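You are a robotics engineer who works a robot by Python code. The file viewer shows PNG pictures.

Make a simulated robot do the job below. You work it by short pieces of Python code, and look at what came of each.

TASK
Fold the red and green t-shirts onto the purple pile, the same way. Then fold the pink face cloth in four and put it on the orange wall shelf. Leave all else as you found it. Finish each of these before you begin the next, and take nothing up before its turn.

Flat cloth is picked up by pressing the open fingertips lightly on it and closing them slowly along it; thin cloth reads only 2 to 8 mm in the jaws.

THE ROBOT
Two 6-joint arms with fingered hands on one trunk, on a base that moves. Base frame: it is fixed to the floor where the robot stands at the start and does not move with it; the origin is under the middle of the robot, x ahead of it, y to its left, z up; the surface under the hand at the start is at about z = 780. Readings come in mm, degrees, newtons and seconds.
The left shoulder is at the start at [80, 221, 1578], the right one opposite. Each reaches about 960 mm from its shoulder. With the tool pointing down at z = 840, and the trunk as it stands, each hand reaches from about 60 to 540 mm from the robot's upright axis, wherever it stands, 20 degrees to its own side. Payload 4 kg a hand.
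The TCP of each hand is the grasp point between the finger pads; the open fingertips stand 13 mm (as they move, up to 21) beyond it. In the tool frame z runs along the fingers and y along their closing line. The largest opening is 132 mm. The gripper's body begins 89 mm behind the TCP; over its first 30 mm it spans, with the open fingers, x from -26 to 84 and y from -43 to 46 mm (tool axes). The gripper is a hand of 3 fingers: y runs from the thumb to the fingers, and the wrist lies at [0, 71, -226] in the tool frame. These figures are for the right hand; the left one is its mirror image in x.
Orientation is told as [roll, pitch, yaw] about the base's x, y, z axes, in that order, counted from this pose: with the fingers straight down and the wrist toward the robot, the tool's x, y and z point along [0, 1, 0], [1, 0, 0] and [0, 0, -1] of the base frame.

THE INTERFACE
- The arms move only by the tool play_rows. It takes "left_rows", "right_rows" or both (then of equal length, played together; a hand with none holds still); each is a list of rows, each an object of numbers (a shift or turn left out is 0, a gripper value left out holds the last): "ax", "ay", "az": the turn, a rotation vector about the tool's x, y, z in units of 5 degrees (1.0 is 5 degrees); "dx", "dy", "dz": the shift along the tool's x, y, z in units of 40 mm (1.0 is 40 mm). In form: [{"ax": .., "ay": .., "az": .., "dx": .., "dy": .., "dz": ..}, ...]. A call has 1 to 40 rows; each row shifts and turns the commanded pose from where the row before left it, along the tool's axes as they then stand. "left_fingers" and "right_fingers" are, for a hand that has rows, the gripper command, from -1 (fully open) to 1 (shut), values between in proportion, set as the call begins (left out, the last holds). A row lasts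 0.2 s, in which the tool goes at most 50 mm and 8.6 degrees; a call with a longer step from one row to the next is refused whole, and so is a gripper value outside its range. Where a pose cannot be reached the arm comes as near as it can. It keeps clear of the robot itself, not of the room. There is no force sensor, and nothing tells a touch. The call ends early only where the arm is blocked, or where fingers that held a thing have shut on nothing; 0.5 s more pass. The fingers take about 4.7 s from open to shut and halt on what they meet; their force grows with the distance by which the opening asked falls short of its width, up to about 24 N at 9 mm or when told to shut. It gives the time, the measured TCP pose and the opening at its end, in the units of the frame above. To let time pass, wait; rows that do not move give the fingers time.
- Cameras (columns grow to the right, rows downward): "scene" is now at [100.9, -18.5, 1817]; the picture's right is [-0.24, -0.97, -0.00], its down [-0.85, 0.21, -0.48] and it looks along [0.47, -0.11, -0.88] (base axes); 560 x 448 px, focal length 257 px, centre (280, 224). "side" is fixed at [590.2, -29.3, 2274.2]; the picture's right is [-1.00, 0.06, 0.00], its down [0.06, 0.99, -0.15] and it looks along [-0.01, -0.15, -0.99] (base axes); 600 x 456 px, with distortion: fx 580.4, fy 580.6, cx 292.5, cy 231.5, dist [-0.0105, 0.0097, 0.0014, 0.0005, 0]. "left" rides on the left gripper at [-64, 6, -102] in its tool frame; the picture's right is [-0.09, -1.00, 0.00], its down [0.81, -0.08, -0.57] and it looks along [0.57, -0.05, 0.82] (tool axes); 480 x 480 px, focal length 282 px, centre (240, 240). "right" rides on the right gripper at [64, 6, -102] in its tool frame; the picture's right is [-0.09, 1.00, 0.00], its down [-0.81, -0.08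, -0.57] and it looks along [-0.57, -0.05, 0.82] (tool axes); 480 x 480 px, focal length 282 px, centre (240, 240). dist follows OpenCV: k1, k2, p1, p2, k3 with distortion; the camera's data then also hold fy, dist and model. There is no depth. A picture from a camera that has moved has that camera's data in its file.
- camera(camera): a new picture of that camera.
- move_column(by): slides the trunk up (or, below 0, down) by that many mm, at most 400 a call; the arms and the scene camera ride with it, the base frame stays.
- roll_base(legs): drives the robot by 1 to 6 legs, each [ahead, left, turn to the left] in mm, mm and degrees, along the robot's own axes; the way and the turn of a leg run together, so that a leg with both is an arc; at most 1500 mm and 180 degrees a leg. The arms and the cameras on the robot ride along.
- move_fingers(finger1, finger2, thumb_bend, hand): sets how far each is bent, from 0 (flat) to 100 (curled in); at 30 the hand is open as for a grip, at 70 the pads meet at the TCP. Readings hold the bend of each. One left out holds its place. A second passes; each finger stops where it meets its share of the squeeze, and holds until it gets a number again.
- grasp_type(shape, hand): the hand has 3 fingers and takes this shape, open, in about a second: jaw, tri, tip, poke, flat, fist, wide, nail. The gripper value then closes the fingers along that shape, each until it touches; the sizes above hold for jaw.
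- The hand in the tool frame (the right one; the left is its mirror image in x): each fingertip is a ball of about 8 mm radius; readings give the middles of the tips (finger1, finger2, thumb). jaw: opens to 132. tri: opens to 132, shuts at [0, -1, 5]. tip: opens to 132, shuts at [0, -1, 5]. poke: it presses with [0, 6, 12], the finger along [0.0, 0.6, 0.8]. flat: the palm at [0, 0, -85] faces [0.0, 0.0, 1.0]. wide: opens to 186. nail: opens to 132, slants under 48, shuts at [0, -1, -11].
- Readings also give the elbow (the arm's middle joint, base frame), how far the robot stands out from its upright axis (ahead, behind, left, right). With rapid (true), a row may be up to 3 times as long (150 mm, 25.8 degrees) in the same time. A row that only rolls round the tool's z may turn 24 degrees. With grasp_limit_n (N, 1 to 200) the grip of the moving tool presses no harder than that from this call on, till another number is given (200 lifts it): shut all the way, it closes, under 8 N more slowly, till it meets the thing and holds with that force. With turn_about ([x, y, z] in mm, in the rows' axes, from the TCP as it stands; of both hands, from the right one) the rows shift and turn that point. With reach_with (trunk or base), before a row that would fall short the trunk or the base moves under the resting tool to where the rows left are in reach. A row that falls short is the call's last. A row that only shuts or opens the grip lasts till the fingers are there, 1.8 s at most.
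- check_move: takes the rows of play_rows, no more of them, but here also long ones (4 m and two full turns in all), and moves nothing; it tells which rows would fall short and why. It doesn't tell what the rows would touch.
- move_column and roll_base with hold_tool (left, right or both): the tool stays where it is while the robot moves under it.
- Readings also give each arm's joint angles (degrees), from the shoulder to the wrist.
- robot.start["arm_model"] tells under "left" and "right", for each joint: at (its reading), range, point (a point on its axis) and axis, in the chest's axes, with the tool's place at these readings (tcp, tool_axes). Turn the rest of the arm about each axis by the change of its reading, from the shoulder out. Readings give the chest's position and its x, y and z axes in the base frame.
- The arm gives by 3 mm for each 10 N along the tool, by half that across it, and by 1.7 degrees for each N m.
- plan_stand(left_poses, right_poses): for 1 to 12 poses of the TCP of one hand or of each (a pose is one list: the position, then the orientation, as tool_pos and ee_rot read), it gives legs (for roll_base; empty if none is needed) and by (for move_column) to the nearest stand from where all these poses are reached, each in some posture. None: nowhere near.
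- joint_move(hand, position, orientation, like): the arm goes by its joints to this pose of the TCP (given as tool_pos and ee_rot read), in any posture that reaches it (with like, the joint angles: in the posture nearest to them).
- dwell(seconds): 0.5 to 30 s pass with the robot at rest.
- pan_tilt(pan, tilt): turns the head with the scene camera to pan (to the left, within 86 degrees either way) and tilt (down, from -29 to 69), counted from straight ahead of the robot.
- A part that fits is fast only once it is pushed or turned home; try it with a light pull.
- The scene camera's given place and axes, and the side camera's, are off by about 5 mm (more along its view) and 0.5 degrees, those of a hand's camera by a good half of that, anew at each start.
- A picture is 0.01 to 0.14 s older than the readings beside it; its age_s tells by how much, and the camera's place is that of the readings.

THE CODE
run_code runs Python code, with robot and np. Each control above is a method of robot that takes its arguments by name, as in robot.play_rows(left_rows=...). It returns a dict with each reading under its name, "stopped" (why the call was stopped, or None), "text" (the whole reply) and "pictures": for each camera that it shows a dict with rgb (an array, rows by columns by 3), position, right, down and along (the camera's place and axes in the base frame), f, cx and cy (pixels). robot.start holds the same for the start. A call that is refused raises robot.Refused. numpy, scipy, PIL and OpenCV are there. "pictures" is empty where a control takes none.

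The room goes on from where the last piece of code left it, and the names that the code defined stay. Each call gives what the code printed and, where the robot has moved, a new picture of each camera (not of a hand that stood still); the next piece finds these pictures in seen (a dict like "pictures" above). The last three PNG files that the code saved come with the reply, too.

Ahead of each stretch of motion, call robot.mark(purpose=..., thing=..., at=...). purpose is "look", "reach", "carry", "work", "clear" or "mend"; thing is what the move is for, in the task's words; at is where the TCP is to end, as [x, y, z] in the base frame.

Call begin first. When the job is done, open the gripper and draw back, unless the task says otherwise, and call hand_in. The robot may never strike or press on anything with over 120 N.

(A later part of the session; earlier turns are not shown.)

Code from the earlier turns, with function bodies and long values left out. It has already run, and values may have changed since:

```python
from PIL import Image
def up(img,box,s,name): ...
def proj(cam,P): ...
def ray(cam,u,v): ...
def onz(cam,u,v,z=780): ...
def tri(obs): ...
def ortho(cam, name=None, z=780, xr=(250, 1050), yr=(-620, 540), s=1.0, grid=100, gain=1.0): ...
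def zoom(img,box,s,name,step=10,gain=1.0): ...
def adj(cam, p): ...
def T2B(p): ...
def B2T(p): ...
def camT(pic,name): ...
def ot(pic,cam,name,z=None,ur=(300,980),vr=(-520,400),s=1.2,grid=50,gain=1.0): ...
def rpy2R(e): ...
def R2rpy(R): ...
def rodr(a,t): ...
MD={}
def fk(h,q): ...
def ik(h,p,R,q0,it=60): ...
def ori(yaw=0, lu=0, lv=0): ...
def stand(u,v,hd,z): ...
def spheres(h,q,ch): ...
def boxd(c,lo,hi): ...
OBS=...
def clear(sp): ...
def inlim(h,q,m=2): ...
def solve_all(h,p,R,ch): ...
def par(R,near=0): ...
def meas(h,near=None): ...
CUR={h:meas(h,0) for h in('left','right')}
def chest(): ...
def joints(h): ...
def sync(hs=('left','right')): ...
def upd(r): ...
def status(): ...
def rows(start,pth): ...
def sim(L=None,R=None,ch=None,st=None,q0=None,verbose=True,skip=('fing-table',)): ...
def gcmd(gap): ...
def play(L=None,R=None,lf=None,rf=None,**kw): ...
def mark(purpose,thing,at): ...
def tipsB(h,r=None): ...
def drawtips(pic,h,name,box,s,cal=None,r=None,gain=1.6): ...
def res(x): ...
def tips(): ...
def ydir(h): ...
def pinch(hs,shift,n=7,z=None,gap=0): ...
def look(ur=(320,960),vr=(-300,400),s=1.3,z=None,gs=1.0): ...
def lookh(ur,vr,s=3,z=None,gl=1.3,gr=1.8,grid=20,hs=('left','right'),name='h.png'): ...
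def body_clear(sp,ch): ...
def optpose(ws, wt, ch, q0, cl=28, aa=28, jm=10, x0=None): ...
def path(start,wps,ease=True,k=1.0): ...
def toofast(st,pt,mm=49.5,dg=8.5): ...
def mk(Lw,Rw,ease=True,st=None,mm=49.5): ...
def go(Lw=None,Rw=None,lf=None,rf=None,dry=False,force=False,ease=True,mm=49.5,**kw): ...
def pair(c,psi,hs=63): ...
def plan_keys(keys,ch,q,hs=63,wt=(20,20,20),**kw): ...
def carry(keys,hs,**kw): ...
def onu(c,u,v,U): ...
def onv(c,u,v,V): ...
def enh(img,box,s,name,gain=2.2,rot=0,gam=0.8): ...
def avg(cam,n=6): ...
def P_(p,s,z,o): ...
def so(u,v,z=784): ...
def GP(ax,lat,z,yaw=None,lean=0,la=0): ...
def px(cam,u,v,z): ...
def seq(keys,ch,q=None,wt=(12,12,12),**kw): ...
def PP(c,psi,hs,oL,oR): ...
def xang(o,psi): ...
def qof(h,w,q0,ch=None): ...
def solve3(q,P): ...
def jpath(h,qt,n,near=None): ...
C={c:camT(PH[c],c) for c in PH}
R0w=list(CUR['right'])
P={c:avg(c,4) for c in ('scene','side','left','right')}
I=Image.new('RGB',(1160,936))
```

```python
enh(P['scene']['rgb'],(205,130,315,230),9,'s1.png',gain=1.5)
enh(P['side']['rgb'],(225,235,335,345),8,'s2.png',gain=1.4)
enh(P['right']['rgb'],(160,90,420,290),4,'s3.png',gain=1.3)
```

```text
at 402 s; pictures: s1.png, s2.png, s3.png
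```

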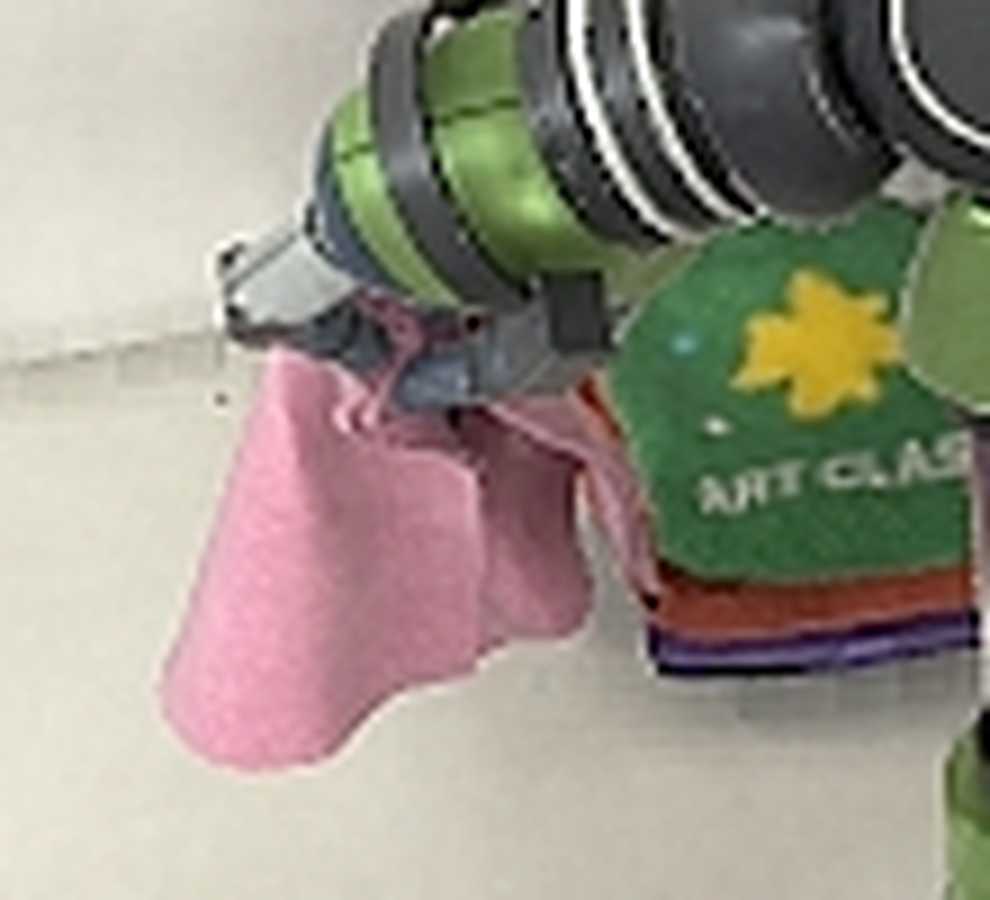

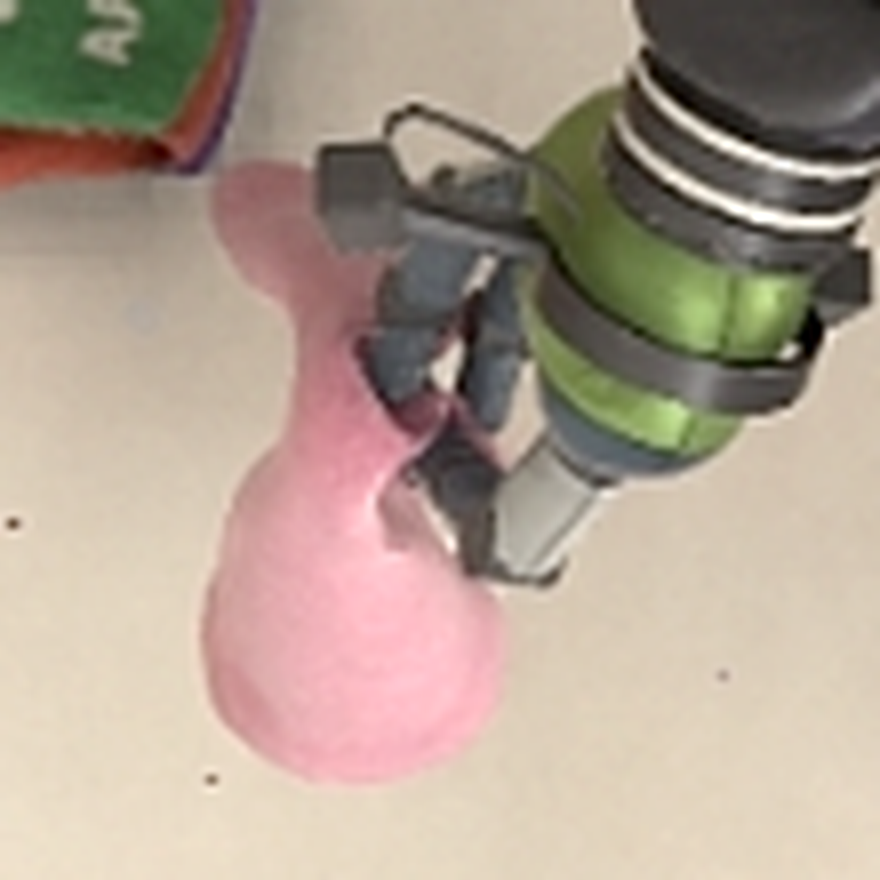

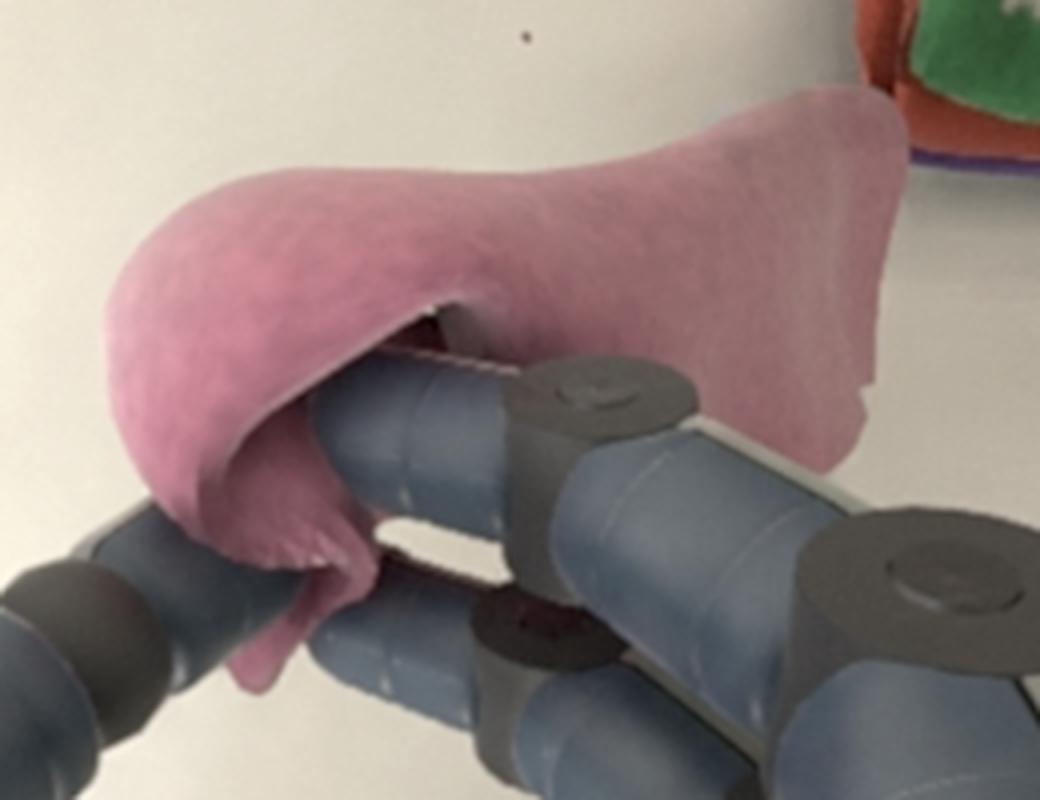

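```python
print(MD['left']['rng'],MD['right']['rng'])
def R2(a): a=np.radians(a);return np.array([[np.cos(a),-np.sin(a)],[np.sin(a),np.cos(a)]])
ch=chest()
def info(h,w,q0):
    q,e=qof(h,w,q0,ch);mg=np.minimum(q-MD[h]['rng'][:,0],MD[h]['rng'][:,1]-q);sp=spheres(h,q,ch)
    cl=min((round(boxd(c,*b)-r),n+'-'+k) for c,r,n in sp for k,b in OBS.items() if n+'-'+k!='fing-table')
    return q,e,mg,sp,cl
def aad(a,b): return min((round(np.linalg.norm(c1-c2)-r1-r2),n1+'-'+n2) for c1,r1,n1 in a for c2,r2,n2 in b)
for B in [(620,-20,1135),(640,40,1135),(660,100,1135),(640,40,1100)]:
  for rot in(-35,-50):
    l=R2(rot)@[25,15];wR=[*B,-90+rot,*l];qR,eR,mR,sR,cR=info('right',wR,joints('right'))
    print('R',np.round(wR),np.round(qR),round(eR,1),round(mR.min()),mR.argmin(),cR)
    C=np.r_[np.array(B[:2])+R2(rot)@[5,2],B[2]-165]
    for az in(0,15,30):
      for Ln in(55,70):
        wL=[*C,90+az,Ln*np.cos(np.radians(az)),Ln*np.sin(np.radians(az))]
        q=joints('left')
        for t in(.25,.5,.75,1):q,e,m,s,c=info('left',CUR['left']+(np.array(wL)-CUR['left'])*t,q)
        print('   L',az,Ln,np.round(q),round(e,1),round(m.min()),m.argmin(),c,aad(s,sR))
```

```text
[[-107.  107.]
 [ -66.  124.]
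 [   2.  147.]
 [-164.  164.]
 [-115.  115.]
 [-172.  172.]] [[-107.  107.]
 [ -66.  124.]
 [   2.  147.]
 [-164.  164.]
 [-115.  115.]
 [-172.  172.]]
R [ 620.  -20. 1135. -125.   29.   -2.] [-25.  16. 142.  10. -99. 147.] 0.0 5 2 (134, 'fing-shelf')
   L 0 55 [-39.  -8. 124.   8. -53. 106.] 0.0 23 2 (153, 'fing-pile') (48, 'cam-fing')
   L 0 70 [-42. -13. 120.  -0. -32. 103.] 0.0 27 2 (150, 'fing-pile') (65, 'wrist-fore')
   L 15 55 [-47.  -4. 120. -18. -54. 132.] 0.0 27 2 (144, 'fing-pile') (9, 'wrist-fore')
   L 15 70 [-51.  -8. 115. -38. -40. 140.] 0.0 32 5 (139, 'fing-pile') (19, 'wrist-fore')
   L 30 55 [-52.   2. 114. -37. -62. 151.] 0.0 21 5 (134, 'fing-pile') (-26, 'wrist-fore')
   L 30 70 [-56.  -1. 107. -56. -54. 159.] 0.0 13 5 (128, 'fing-pile') (-22, 'wrist-fore')
R [ 620.  -20. 1135. -140.   28.  -10.] [-32.  17. 140. -10. -98. 155.] 0.0 7 2 (127, 'fing-shelf')
   L 0 55 [-39.  -8. 124.   8. -53. 106.] 0.0 23 2 (153, 'fing-pile') (29, 'wrist-fore')
   L 0 70 [-42. -13. 120.  -1. -32. 104.] 0.0 27 2 (150, 'fing-pile') (43, 'wrist-fore')
   L 15 55 [-47.  -4. 120. -18. -54. 132.] 0.0 27 2 (144, 'fing-pile') (-12, 'wrist-fore')
   L 15 70 [-51.  -8. 115. -38. -40. 141.] 0.0 31 5 (139, 'fing-pile') (0, 'wrist-fore')
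   L 30 55 [-52.   2. 113. -37. -62. 151.] 0.0 21 5 (134, 'fing-pile') (-37, 'wrist-fore')
   L 30 70 [-56.  -0. 107. -56. -54. 159.] 0.0 13 5 (128, 'fing-pile') (-31, 'wrist-fore')
R [ 640.   40. 1135. -125.   29.   -2.] [-32.  21. 134.   3. -95. 150.] 0.0 13 2 (141, 'cam-shelf')
   L 0 55 [-27. -10. 126.  21. -55.  94.] 0.1 21 2 (156, 'cam-shelf') (48, 'cam-fing')
   L 0 70 [-30. -16. 122.  22. -34.  82.] 0.0 25 2 (162, 'fing-pile') (71, 'cam-fing')
   L 15 55 [-36.  -8. 124.  -6. -52. 120.] 0.0 23 2 (151, 'cam-shelf') (25, 'wrist-fore')
   L 15 70 [-40. -13. 119. -24. -35. 126.] 0.0 28 2 (149, 'fing-pile') (39, 'wrist-fore')
   L 30 55 [-43.  -3. 119. -29. -58. 143.] 0.0 28 2 (143, 'cam-shelf') (-10, 'wrist-fore')
   L 30 70 [-48.  -6. 113. -49. -48. 152.] 0.0 20 5 (137, 'fing-pile') (2, 'wrist-fore')
R [ 640.   40. 1135. -140.   28.  -10.] [-38.  22. 131. -15. -94. 159.] 0.0 13 5 (137, 'fing-shelf')
   L 0 55 [-27. -10. 126.  20. -55.  94.] 0.1 21 2 (156, 'cam-shelf') (42, 'cam-fing')
   L 0 70 [-30. -16. 122.  21. -33.  82.] 0.0 25 2 (162, 'fing-pile') (64, 'wrist-fore')
   L 15 55 [-37.  -8. 124.  -7. -53. 121.] 0.0 23 2 (151, 'cam-shelf') (3, 'wrist-fore')
   L 15 70 [-41. -12. 119. -24. -35. 127.] 0.0 28 2 (149, 'fing-pile') (20, 'wrist-fore')
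   L 30 55 [-43.  -3. 119. -29. -59. 143.] 0.0 28 2 (143, 'cam-shelf') (-22, 'wrist-fore')
   L 30 70 [-48.  -6. 113. -50. -48. 152.] 0.0 20 5 (137, 'fing-pile') (-11, 'wrist-fore')
R [ 660.  100. 1135. -125.   29.   -2.] [-38.  26. 124.  -2. -90. 152.] 0.1 20 5 (148, 'cam-shelf')
   L 0 55 [-15. -11. 127.  32. -60.  82.] 0.1 20 2 (172, 'cam-shelf') (48, 'cam-fing')
   L 0 70 [-16. -17. 123.  40. -40.  63.] 0.0 24 2 (183, 'palm-table') (72, 'cam-fing')
   L 15 55 [-25. -10. 126.   7. -52. 107.] 0.1 21 2 (162, 'cam-shelf') (42, 'cam-fing')
   L 15 70 [-28. -15. 121.  -3. -32. 106.] 0.0 26 2 (181, 'fing-pile') (57, 'wrist-fore')
   L 30 55 [-33.  -6. 122. -19. -55. 133.] 0.0 25 2 (151, 'cam-shelf') (5, 'wrist-fore')
   L 30 70 [-37. -10. 117. -39. -41. 142.] 0.0 30 5 (169, 'cam-shelf') (24, 'wrist-fore')
R [ 660.  100. 1135. -140.   28.  -10.] [-43.  28. 120. -19. -90. 163.] 0.1 9 5 (156, 'cam-shelf')
   L 0 55 [-15. -11. 127.  32. -60.  82.] 0.1 20 2 (171, 'cam-shelf') (42, 'cam-fing')
   L 0 70 [-16. -17. 123.  40. -40.  63.] 0.0 24 2 (183, 'palm-table') (67, 'cam-fing')
   L 15 55 [-25. -10. 126.   7. -52. 108.] 0.1 21 2 (162, 'cam-shelf') (20, 'wrist-fore')
   L 15 70 [-28. -15. 121.  -3. -32. 106.] 0.0 26 2 (180, 'fing-pile') (38, 'wrist-fore')
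   L 30 55 [-33.  -6. 122. -19. -55. 133.] 0.0 25 2 (151, 'cam-shelf') (-7, 'wrist-fore')
   L 30 70 [-38. -10. 117. -40. -41. 142.] 0.0 30 5 (168, 'cam-shelf') (12, 'wrist-fore')
R [ 640.   40. 1100. -125.   29.   -2.] [-32.  16. 132.   3. -89. 149.] 0.0 15 2 (121, 'cam-shelf')
   L 0 55 [-27. -12. 122.  22. -49.  91.] 0.2 25 2 (147, 'fing-pile') (48, 'cam-fing')
   L 0 70 [-30. -17. 117.  26. -28.  77.] 0.0 30 2 (145, 'fing-pile') (71, 'cam-fing')
   L 15 55 [-36.  -9. 119.  -7. -46. 121.] 0.0 28 2 (134, 'fing-pile') (42, 'cam-fing')
   L 15 70 [-40. -13. 114. -28. -29. 131.] 0.0 33 2 (130, 'fing-pile') (62, 'wrist-fore')
   L 30 55 [-43.  -4. 114. -31. -53. 147.] 0.0 25 5 (122, 'fing-pile') (11, 'wrist-fore')
   L 30 70 [-48.  -7. 108. -54. -44. 158.] 0.0 14 5 (116, 'fing-pile') (32, 'wrist-fore')
R [ 640.   40. 1100. -140.   28.  -10.] [-38.  17. 130. -15. -89. 161.] 0.0 11 5 (130, 'cam-shelf')
   L 0 55 [-27. -12. 122.  22. -49.  91.] 0.2 25 2 (146, 'fing-pile') (42, 'cam-fing')
   L 0 70 [-30. -17. 117.  25. -28.  77.] 0.0 30 2 (144, 'fing-pile') (67, 'cam-fing')
   L 15 55 [-37.  -9. 119.  -7. -46. 122.] 0.0 28 2 (133, 'fing-pile') (22, 'wrist-fore')
   L 15 70 [-41. -13. 114. -28. -29. 132.] 0.0 33 2 (130, 'fing-pile') (45, 'wrist-fore')
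   L 30 55 [-43.  -4. 114. -31. -53. 147.] 0.0 25 5 (122, 'fing-pile') (0, 'wrist-fore')
   L 30 70 [-48.  -6. 108. -54. -44. 159.] 0.0 13 5 (116, 'fing-pile') (18, 'wrist-fore')
at 402 s; pictures: none, as the robot has not moved
```

```python
def LZ(az,Ln,roll=0): return [90+az+roll,Ln*np.cos(np.radians(az)),Ln*np.sin(np.radians(az))]
l=R2(-40)@[25,15];wR=[660,90,1125,-130,*l]
wL=[560,95,1000,*LZ(15,66)]
go([(6,[505,170,965,110,30,6]),(8,wL)],[(14,wR)],dry=True)
qL=joints('left')
for t in(.25,.5,.75,1):qL=qof('left',CUR['left']+(np.array(wL)-CUR['left'])*t,qL)[0]
qR=qof('right',wR,joints('right'))[0]
keys=[([672,95,965,*LZ(18,66)],wR),
 ([620,170,1000,75,55,0],[620,60,1110,-100,25,5]),
 ([560,205,1030,45,42,-5],[560,25,1050,-60,20,5]),
 ([540,205,1000,35,42,-5],[540,25,1000,-55,15,5]),
 ([650,205,900,35,35,-5],[650,25,900,-55,5,5]),
 ([590,205,870,30,42,-5],[590,25,870,-50,15,5]),
 ([520,205,820,25,50,-5],[520,25,815,-50,20,5])]
W,q=seq(keys,ch,q={'left':qL,'right':qR})
```

```text
left step 18 mm 6.7 deg; ikerr 0.1; joint margin -2 (j2 row 6); clear (183, 'palm-table', 0) dq 9.0 q end [-43. -27. 137. -22. -41. 128.]
right step 13 mm 4.3 deg; ikerr 0.2; joint margin 8 (j4 row 0); clear (127, 'cam-shelf', 6) dq 6.0 q end [-39.  24. 124.  -7. -89. 155.]
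arm-arm (39, 'flange-fore', 13)
[672.  95. 965. 108.  63.  20.] [ 660.   90. 1125. -130.   29.   -5.] 0.0 [-29. -12. 121.  -8. -37. 114.] [-39.  24. 124.  -7. -89. 155.]
[ 620.  170. 1000.   75.   55.    0.] [ 620.   60. 1110. -100.   25.    5.] 0.0 [ -1. -15. 138.  38. -82.  66.] [ -28.   20.  132.   25. -101.  136.]
[ 560.  205. 1030.   56.   55.  -22.] [ 560.   25. 1050.  -67.   27.   12.] 0.2 [  24.  -16.  142.   65. -109.   43.] [ -22.    6.  138.   44. -109.  106.]
[ 540.  205. 1000.   44.   57.  -22.] [ 540.   25. 1000.  -62.   22.   11.] 0.3 [  24.  -22.  142.   57. -109.   25.] [ -23.    2.  134.   44. -109.  101.]
[650. 205. 900.  37.  41.  -4.] [650.  25. 900. -59.   9.   7.] 0.0 [   4.   -2.  119.   29. -109.   35.] [ -17.   17.   97.   46. -109.   89.]
[590. 205. 870.  30.  42.  -5.] [590.  25. 870. -50.  15.   5.] 0.0 [   3.  -12.  124.   25. -106.   26.] [ -22.    6.  108.   39. -108.   81.]
[520. 205. 820.  25.  50.  -5.] [520.  25. 815. -50.  20.   5.] 0.0 [  3. -30. 125.  21. -85.  13.] [-27.  -8. 113.  34. -95.  77.]
at 402 s; pictures: none, as the robot has not moved
```

```python
wL=[570,85,985,*LZ(14,66)]
Lw=[(7,[545,165,940,108,30,6]),(8,wL)];Rw=[(15,wR)]
if go(Lw,Rw,dry=True):
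    mark('reach','second corner of the pink face cloth',wL)
    go(Lw,Rw,lf=gcmd(54))
    status()
    def snap(n=3):
        global P
        P={c:avg(c,n) for c in ('scene','side','left','right')}
        I=Image.new('RGB',(1160,936))
        I.paste(Image.fromarray(P['scene']['rgb']),(0,0));I.paste(Image.fromarray(P['side']['rgb']),(560,0))
        I.paste(Image.fromarray(np.clip(P['left']['rgb']*1.2,0,255).astype('u1')),(0,456));I.paste(Image.fromarray(np.clip(P['right']['rgb']*1.5,0,255).astype('u1')),(560,456))
        I.save('all.png')
    snap()
```

```text
left step 16 mm 5.9 deg; ikerr 0.2; joint margin 6 (j2 row 7); clear (181, 'palm-table', 0) dq 9.0 q end [-42. -26. 134. -20. -39. 126.]
right step 12 mm 4.0 deg; ikerr 0.1; joint margin 8 (j4 row 0); clear (127, 'cam-shelf', 6) dq 6.0 q end [-39.  24. 124.  -7. -89. 155.]
arm-arm (39, 'flange-fore', 14)
left step 16 mm 5.9 deg; ikerr 0.2; joint margin 6 (j2 row 7); clear (181, 'palm-table', 0) dq 9.0 q end [-42. -26. 134. -20. -39. 126.]
right step 12 mm 4.0 deg; ikerr 0.1; joint margin 8 (j4 row 0); clear (127, 'cam-shelf', 6) dq 6.0 q end [-39.  24. 124.  -7. -89. 155.]
arm-arm (39, 'flange-fore', 14)
left [569.8  84.8 985.  104.1  63.5  16. ] err [-0.2 -0.2 -0.   0.1 -0.5 -0. ] gap 53.6 q [-42. -26. 135. -21. -39. 127.]
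right [ 658.4   89.6 1124.6 -129.6   29.    -4.2] err [-1.6 -0.4 -0.4  0.4  0.2  0.4] gap 5.5 q [-39.  24. 125.  -7. -89. 155.]
t 406.2 chest [ 121.   21. 1359.] base [118.  24.] 0.0
at 406 s; pictures: scene, right, left, side, all.png
```

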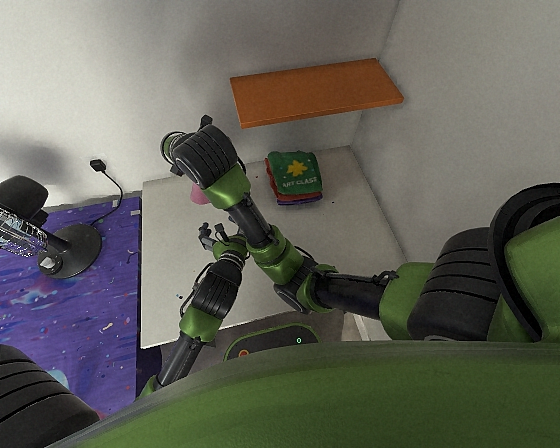

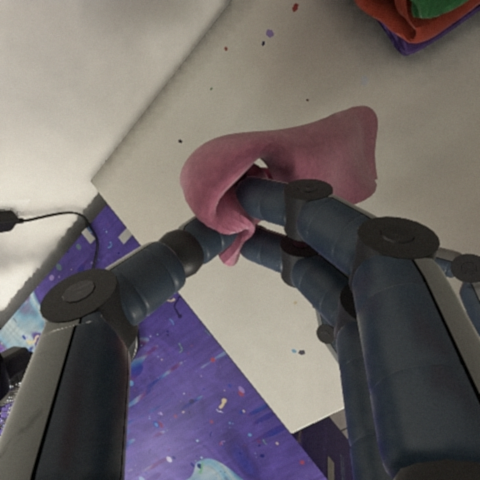

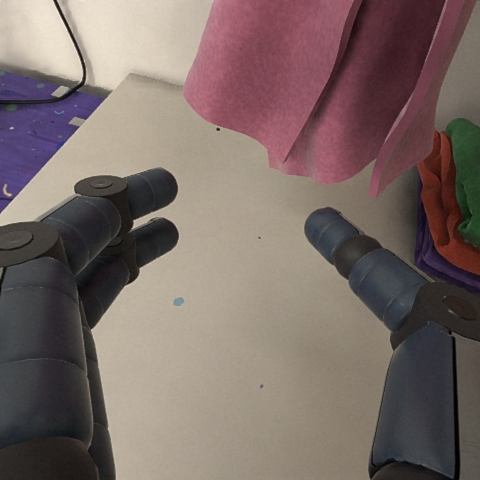

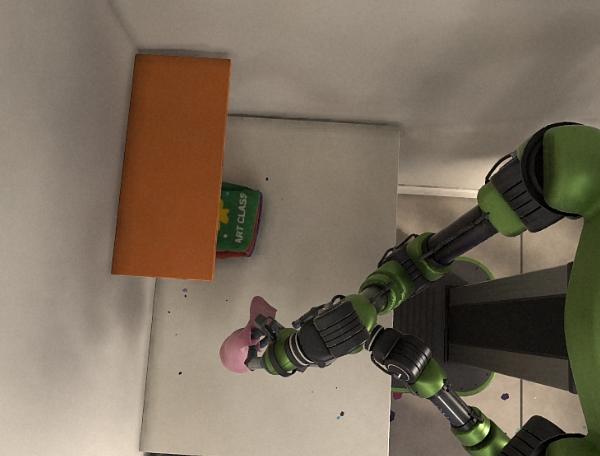

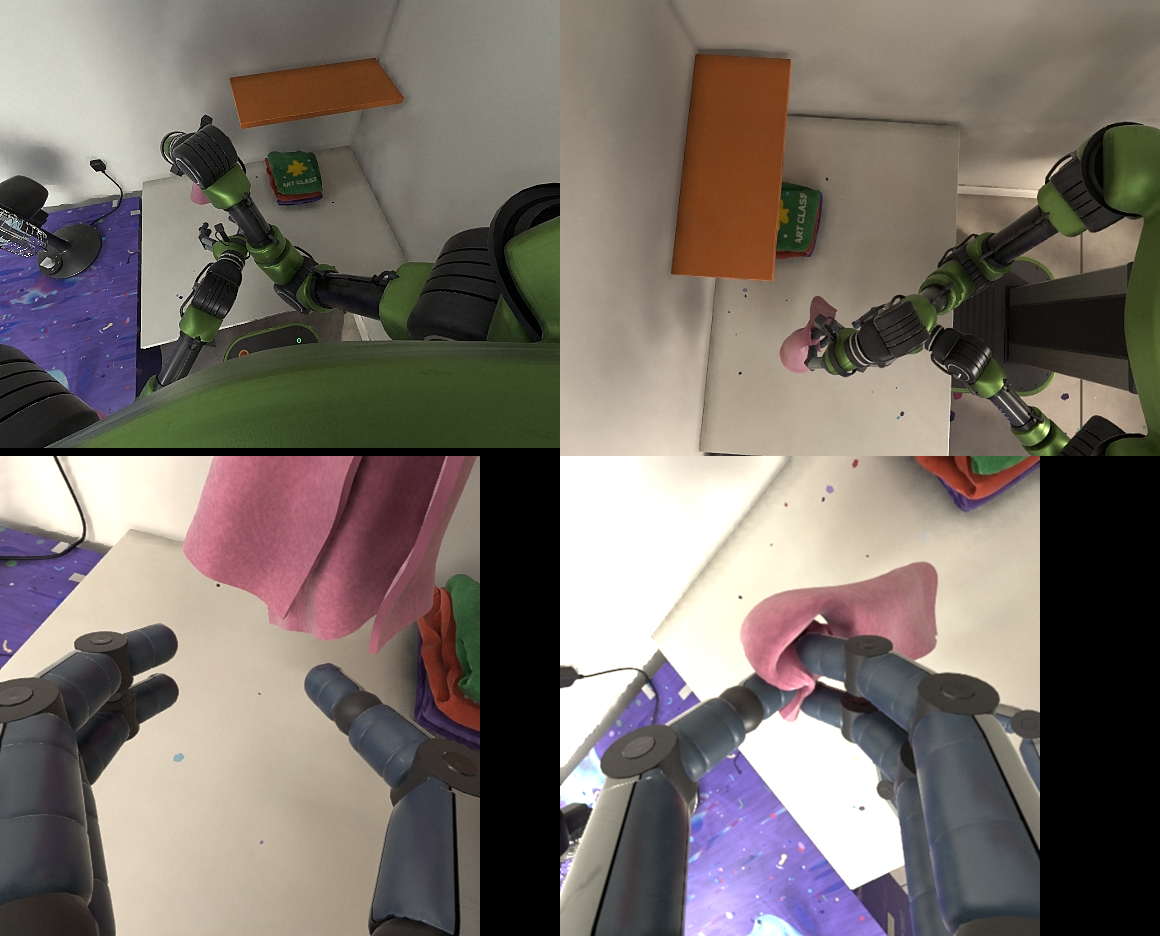

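```python
cL=camT(P['left'],'left');cR=camT(P['right'],'right');cS=camT(P['side'],'side');cE=camT(P['scene'],'scene')
print(cL['position'])
print('C?',tri([(cL,282,163),(cR,230,264)]))
print('A?',tri([(cL,374,197),(cR,373,182)]),tri([(cL,374,197),(cR,362,203)]))
for U in(630,650,670,690):
    p=onu(cL,282,163,U);print(np.round(p),np.round(proj(cR,p)[0]))
enh(P['left']['rgb'],(170,0,480,220),4,'s1.png',gain=1.3)
enh(P['right']['rgb'],(160,90,420,290),4,'s3.png',gain=1.6)
enh(P['side']['rgb'],(200,280,310,390),8,'s2.png',gain=1.4)
```

```text
[ 505.    74.9 1085. ]
C? (array([632.7, 114.7, 999.4]), [array([-60.8, -68.8]), array([ 50.3, -16.8])])
A? (array([625.5,  22.3, 966.9]), [array([-1.9, -0.7]), array([ 1.3, -0.5])]) (array([615.7,  34. , 978.3]), [array([-14.5,  -6.9]), array([ 9.7, -3.2])])
[630.  76. 969.] [320. 217.]
[650.  76. 950.] [307. 200.]
[670.  77. 932.] [296. 185.]
[690.  77. 913.] [286. 171.]
at 406 s; pictures: s1.png, s3.png, s2.png
```

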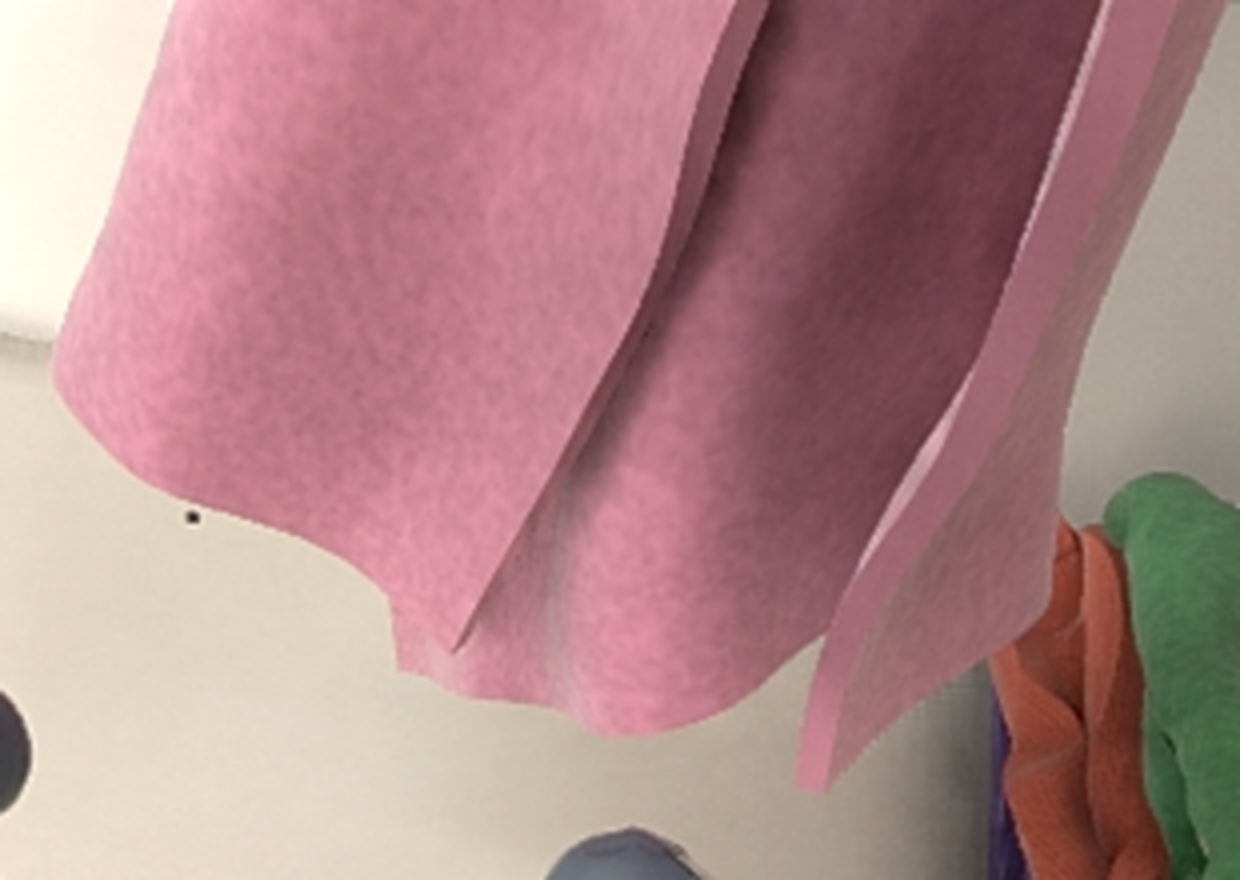

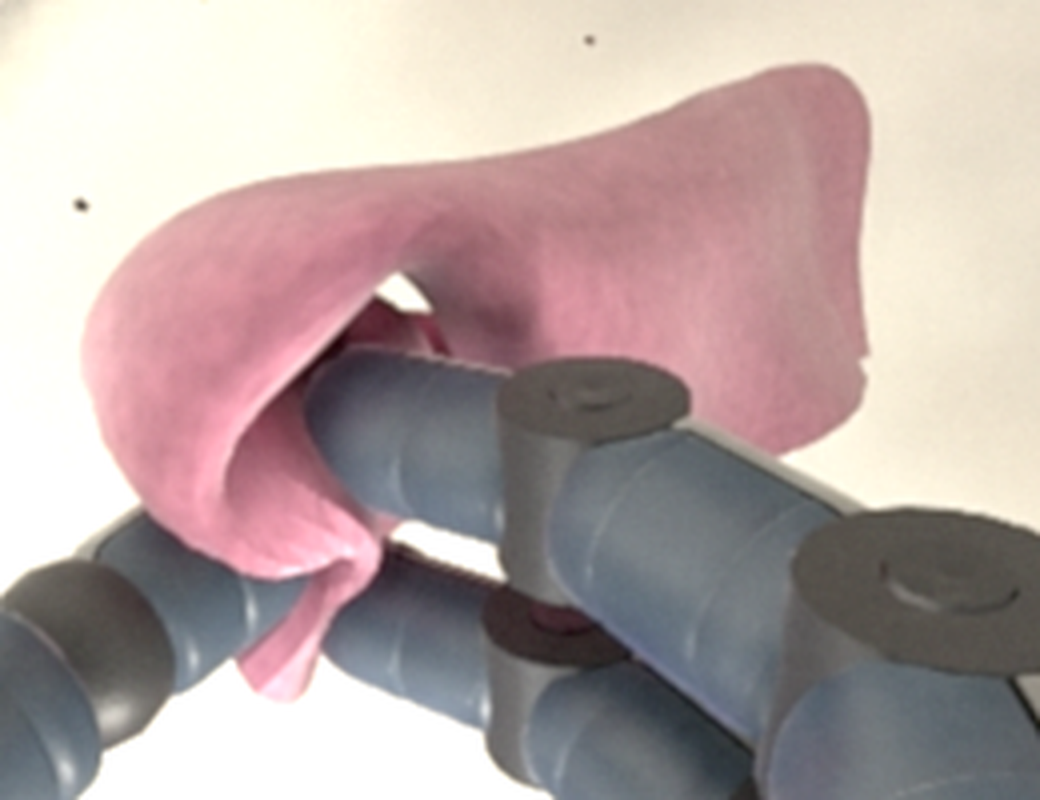

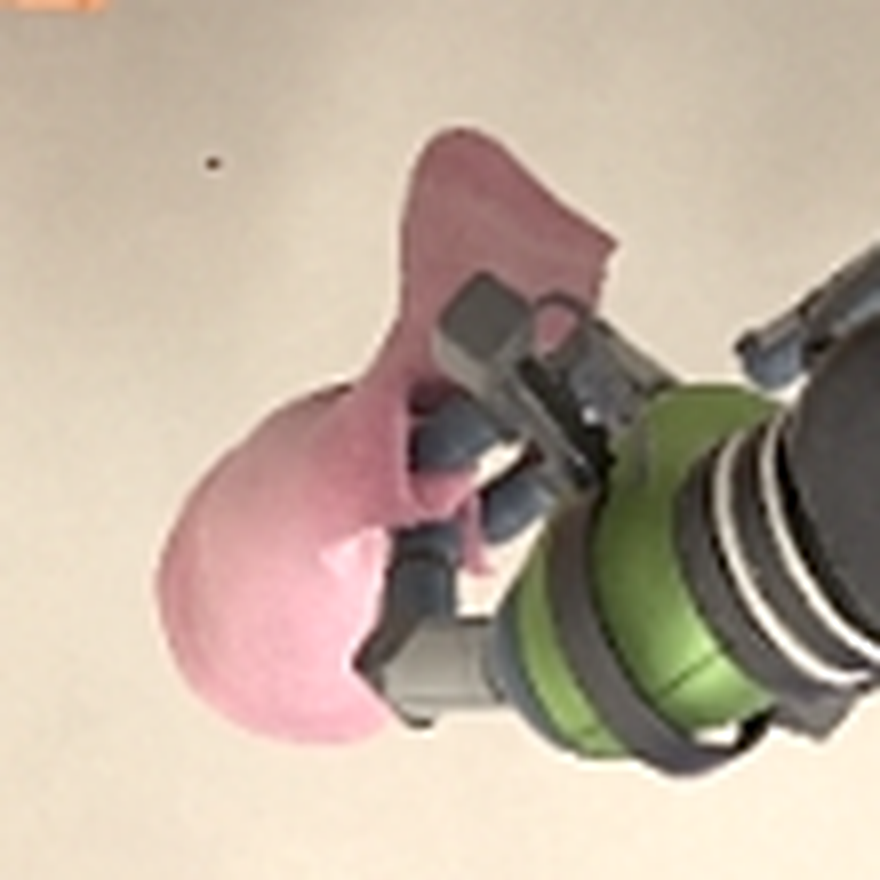

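```python
low=[(283.7,162.5),(266,149),(245,135),(220,126),(195,110),(184,92)]
for z in(955,945,935):print(z,[np.round(onz(cL,*p,z)[:2]).tolist() for p in low])
for p in low:print(p,tri([(cL,*p),(cR,266,170)]))
edge=[(283.7,162.5),(296,140),(310,115),(328,78),(337,55),(345,25),(356,0)]
for U in(645,655,665):print(U,[np.round(onu(cL,*p,U)[1:]).tolist() for p in edge])
edA=[(374,197),(379,155),(410,100),(436,40),(450,0)]
print([np.round(onu(cL,*p,630)[1:]).tolist() for p in edA])
for p in[(277,310),(257,296),(250,312),(243,330),(220,354),(240,373),(248,371)]:print(p,np.round(onz(cS,*p,955)))
print('D?',tri([(cL,270,167),(cS,222,362)]), [np.round(onz(cL,270,167,z)) for z in (900,880,860,840)])
```

```text
955 [[646.0, 75.0], [654.0, 89.0], [662.0, 106.0], [664.0, 125.0], [673.0, 147.0], [690.0, 162.0]]
945 [[657.0, 75.0], [665.0, 90.0], [674.0, 108.0], [676.0, 129.0], [686.0, 152.0], [704.0, 169.0]]
935 [[667.0, 75.0], [677.0, 91.0], [686.0, 111.0], [688.0, 132.0], [699.0, 158.0], [719.0, 175.0]]
(283.7, 162.5) (array([706.7,  84.7, 901.3]), [array([-9.1, -4.6]), array([ 6.9, -4.6])])
(266, 149) (array([706.9,  93.8, 908.4]), [array([0.5, 0.2]), array([-0.3,  0.3])])
(245, 135) (array([703.8, 103.1, 919.9]), [array([12.5,  3.4]), array([-6.9,  7.6])])
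(220, 126) (array([698. , 112.3, 929.9]), [array([26.6,  4.3]), array([-11.8,  17.1])])
(195, 110) (array([688. , 118.1, 951.1]), [array([43.5,  2.9]), array([-14.8,  28.3])])
(184, 92) (array([681.8, 118.6, 969.4]), [array([53.4,  2.1]), array([-16. ,  34.3])])
645 [[75.0, 956.0], [72.0, 975.0], [69.0, 992.0], [67.0, 1013.0], [66.0, 1023.0], [67.0, 1034.0], [66.0, 1042.0]]
655 [[75.0, 947.0], [72.0, 967.0], [69.0, 986.0], [66.0, 1007.0], [66.0, 1018.0], [67.0, 1030.0], [66.0, 1039.0]]
665 [[75.0, 937.0], [72.0, 959.0], [68.0, 979.0], [65.0, 1002.0], [65.0, 1014.0], [66.0, 1027.0], [65.0, 1036.0]]
[[19.0, 962.0], [31.0, 991.0], [33.0, 1020.0], [37.0, 1041.0], [39.0, 1052.0]]
(277, 310) [626.  22. 955.]
(257, 296) [674.  -7. 955.]
(250, 312) [687.  30. 955.]
(243, 330) [700.  71. 955.]
(220, 354) [748. 127. 955.]
(240, 373) [700. 166. 955.]
(248, 371) [683. 160. 955.]
D? (array([753.7, 121. , 846.1]), [array([-25.1,  -8.8]), array([  1.3, -13.3])]) [array([695.,  86., 900.]), array([716.,  87., 880.]), array([736.,  89., 860.]), array([757.,  90., 840.])]
at 406 s; pictures: none, as the robot has not moved
```

```python
cL0=cL
wL=[620,84,982,*LZ(19,66)]
mark('reach','second corner of the pink face cloth',[660,90,972])
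go([(5,wL)],None,lf=gcmd(44))
status();snap()
cL=camT(P['left'],'left')
enh(P['left']['rgb'],(120,60,440,300),4,'s1.png',gain=1.5)
```

```text
left step 15 mm 1.5 deg; ikerr 0.1; joint margin 14 (j2 row 0); clear (195, 'fing-pile', 4) dq 2.0 q end [-38. -17. 128. -21. -41. 127.]
arm-arm (19, 'wrist-fore', 4)
left [619.8  83.3 982.1 108.9  62.1  21.4] err [-0.2 -0.7  0.1 -0.1 -0.3 -0. ] gap 44.0 q [-38. -18. 128. -21. -42. 127.]
right [ 658.5   89.4 1124.7 -129.6   29.    -4.2] err [-1.5 -0.6 -0.3  0.4  0.2  0.4] gap 5.5 q [-39.  24. 125.  -7. -89. 155.]
t 407.6 chest [ 122.   21. 1359.] base [118.  24.] 0.0
at 408 s; pictures: scene, left, side, all.png, s1.png
```

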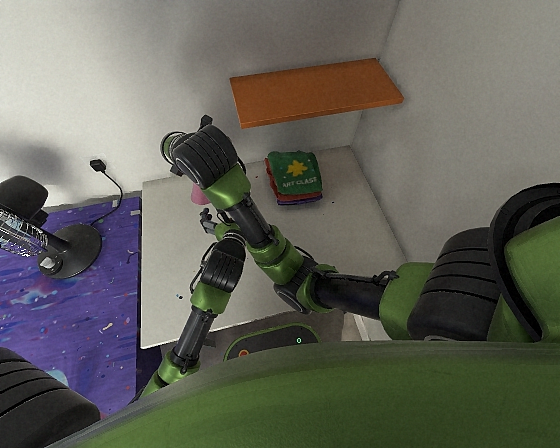

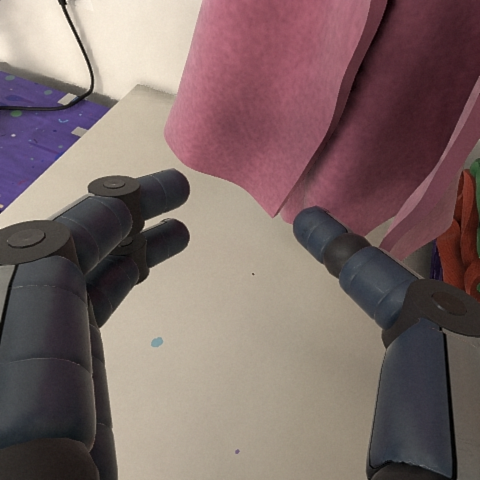

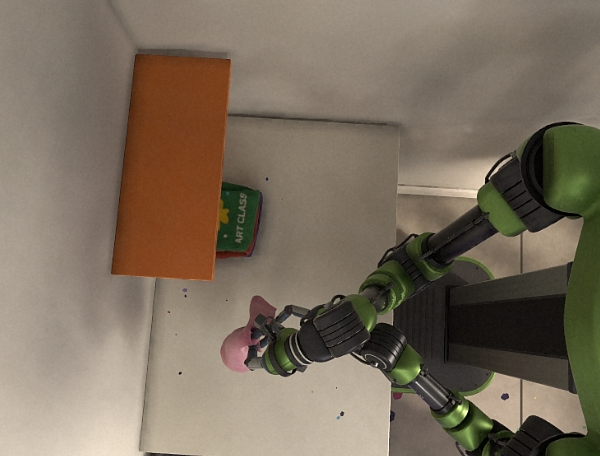

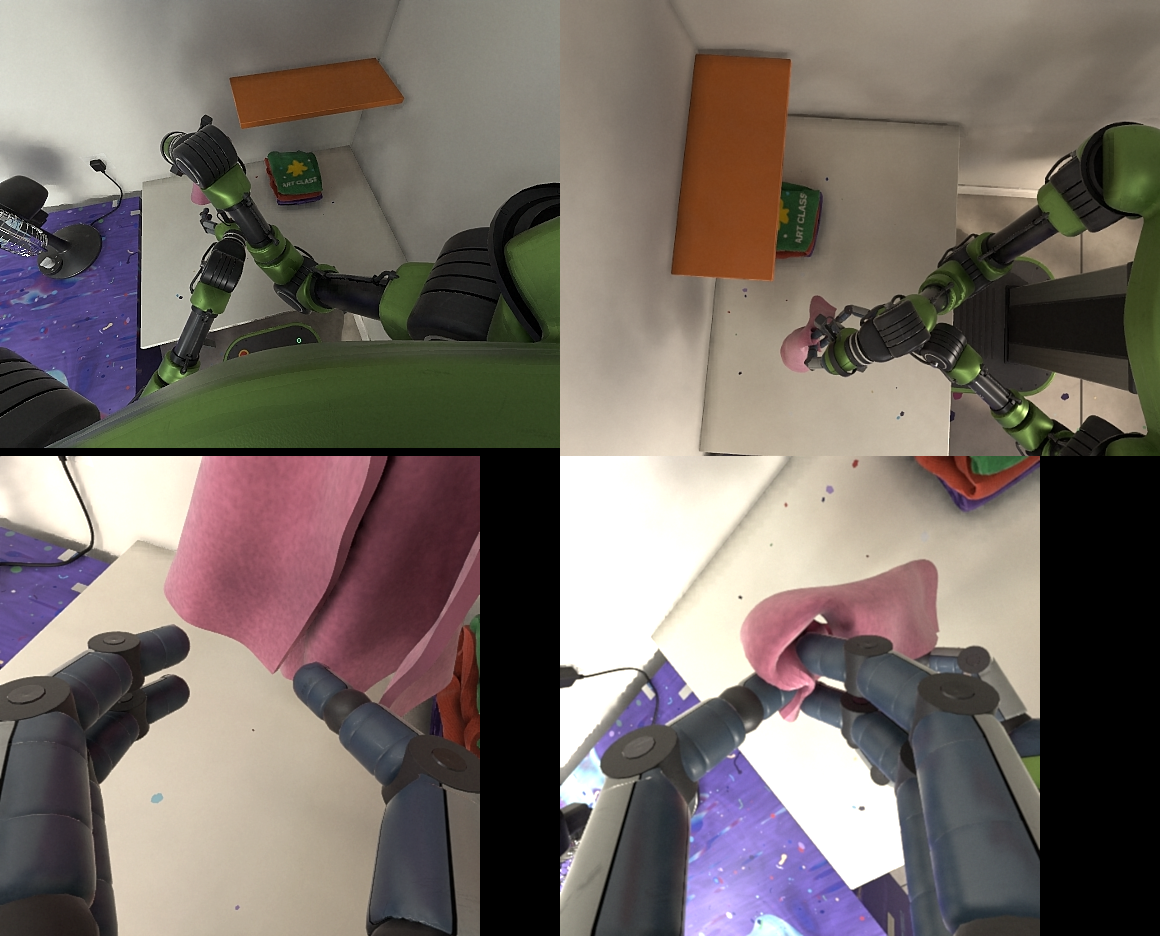

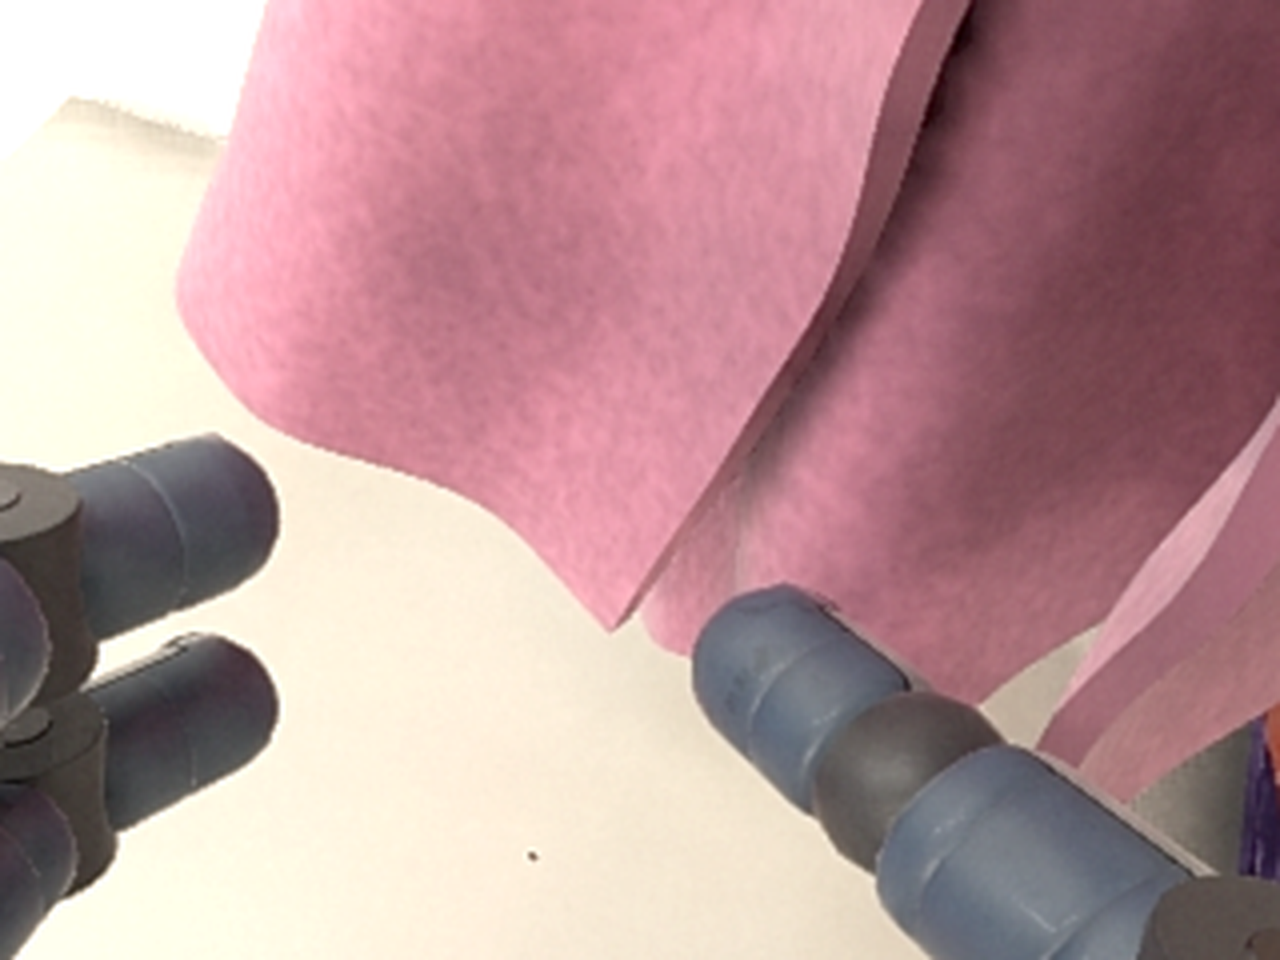

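```python
def zp(x,y,o=(120,60),s=4): return (o[0]+x/s-.5,o[1]+y/s-.5)
o0=(170,0)
for a,b,n in[((455,652),(612,632),'C'),((295,540),(475,500),'low1'),((140,470),(260,420),'low2'),((640,305),(820,308),'edge'),((700,100),(888,80),'edge2')]:
    print(n,tri([(cL0,*zp(*a,o0)),(cL,*zp(*b))]))
```

```text
C (array([659.3,  74.9, 942.3]), [array([1. , 0.5]), array([-1.1, -0.6])])
low1 (array([674.8, 106.4, 943.1]), [array([4.5, 2.3]), array([-5. , -2.8])])
low2 (array([660.5, 133.5, 960.7]), [array([1.6, 1.6]), array([-1.9, -1.8])])
edge (array([ 660. ,   64.5, 1005.9]), [array([1.3, 0.6]), array([-1.6, -0.9])])
edge2 (array([ 664.1,   66.1, 1027. ]), [array([0.6, 0.4]), array([-0.7, -0.5])])
at 408 s; pictures: none, as the robot has not moved
```

```python
wL=[666,87,969,*LZ(21,67)]
go([(6,wL)],None)
status();snap()
enh(P['left']['rgb'],(120,100,440,340),4,'s1.png',gain=1.5)
```

```text
left step 12 mm 0.5 deg; ikerr 0.1; joint margin 20 (j2 row 0); clear (168, 'cam-shelf', 5) dq 2.0 q end [-34. -12. 120. -19. -38. 124.]
arm-arm (19, 'wrist-fore', 0)
left [666.2  86.2 968.7 111.   62.3  23.9] err [ 0.2 -0.8 -0.3  0.  -0.3 -0.1] gap 44.0 q [-34. -12. 121. -19. -38. 124.]
right [ 658.4   89.3 1124.7 -129.6   29.    -4.2] err [-1.6 -0.7 -0.3  0.4  0.2  0.4] gap 5.5 q [-39.  24. 125.  -7. -89. 155.]
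t 409.4 chest [ 122.   21. 1359.] base [118.  24.] 0.0
at 410 s; pictures: scene, left, side, all.png, s1.png
```

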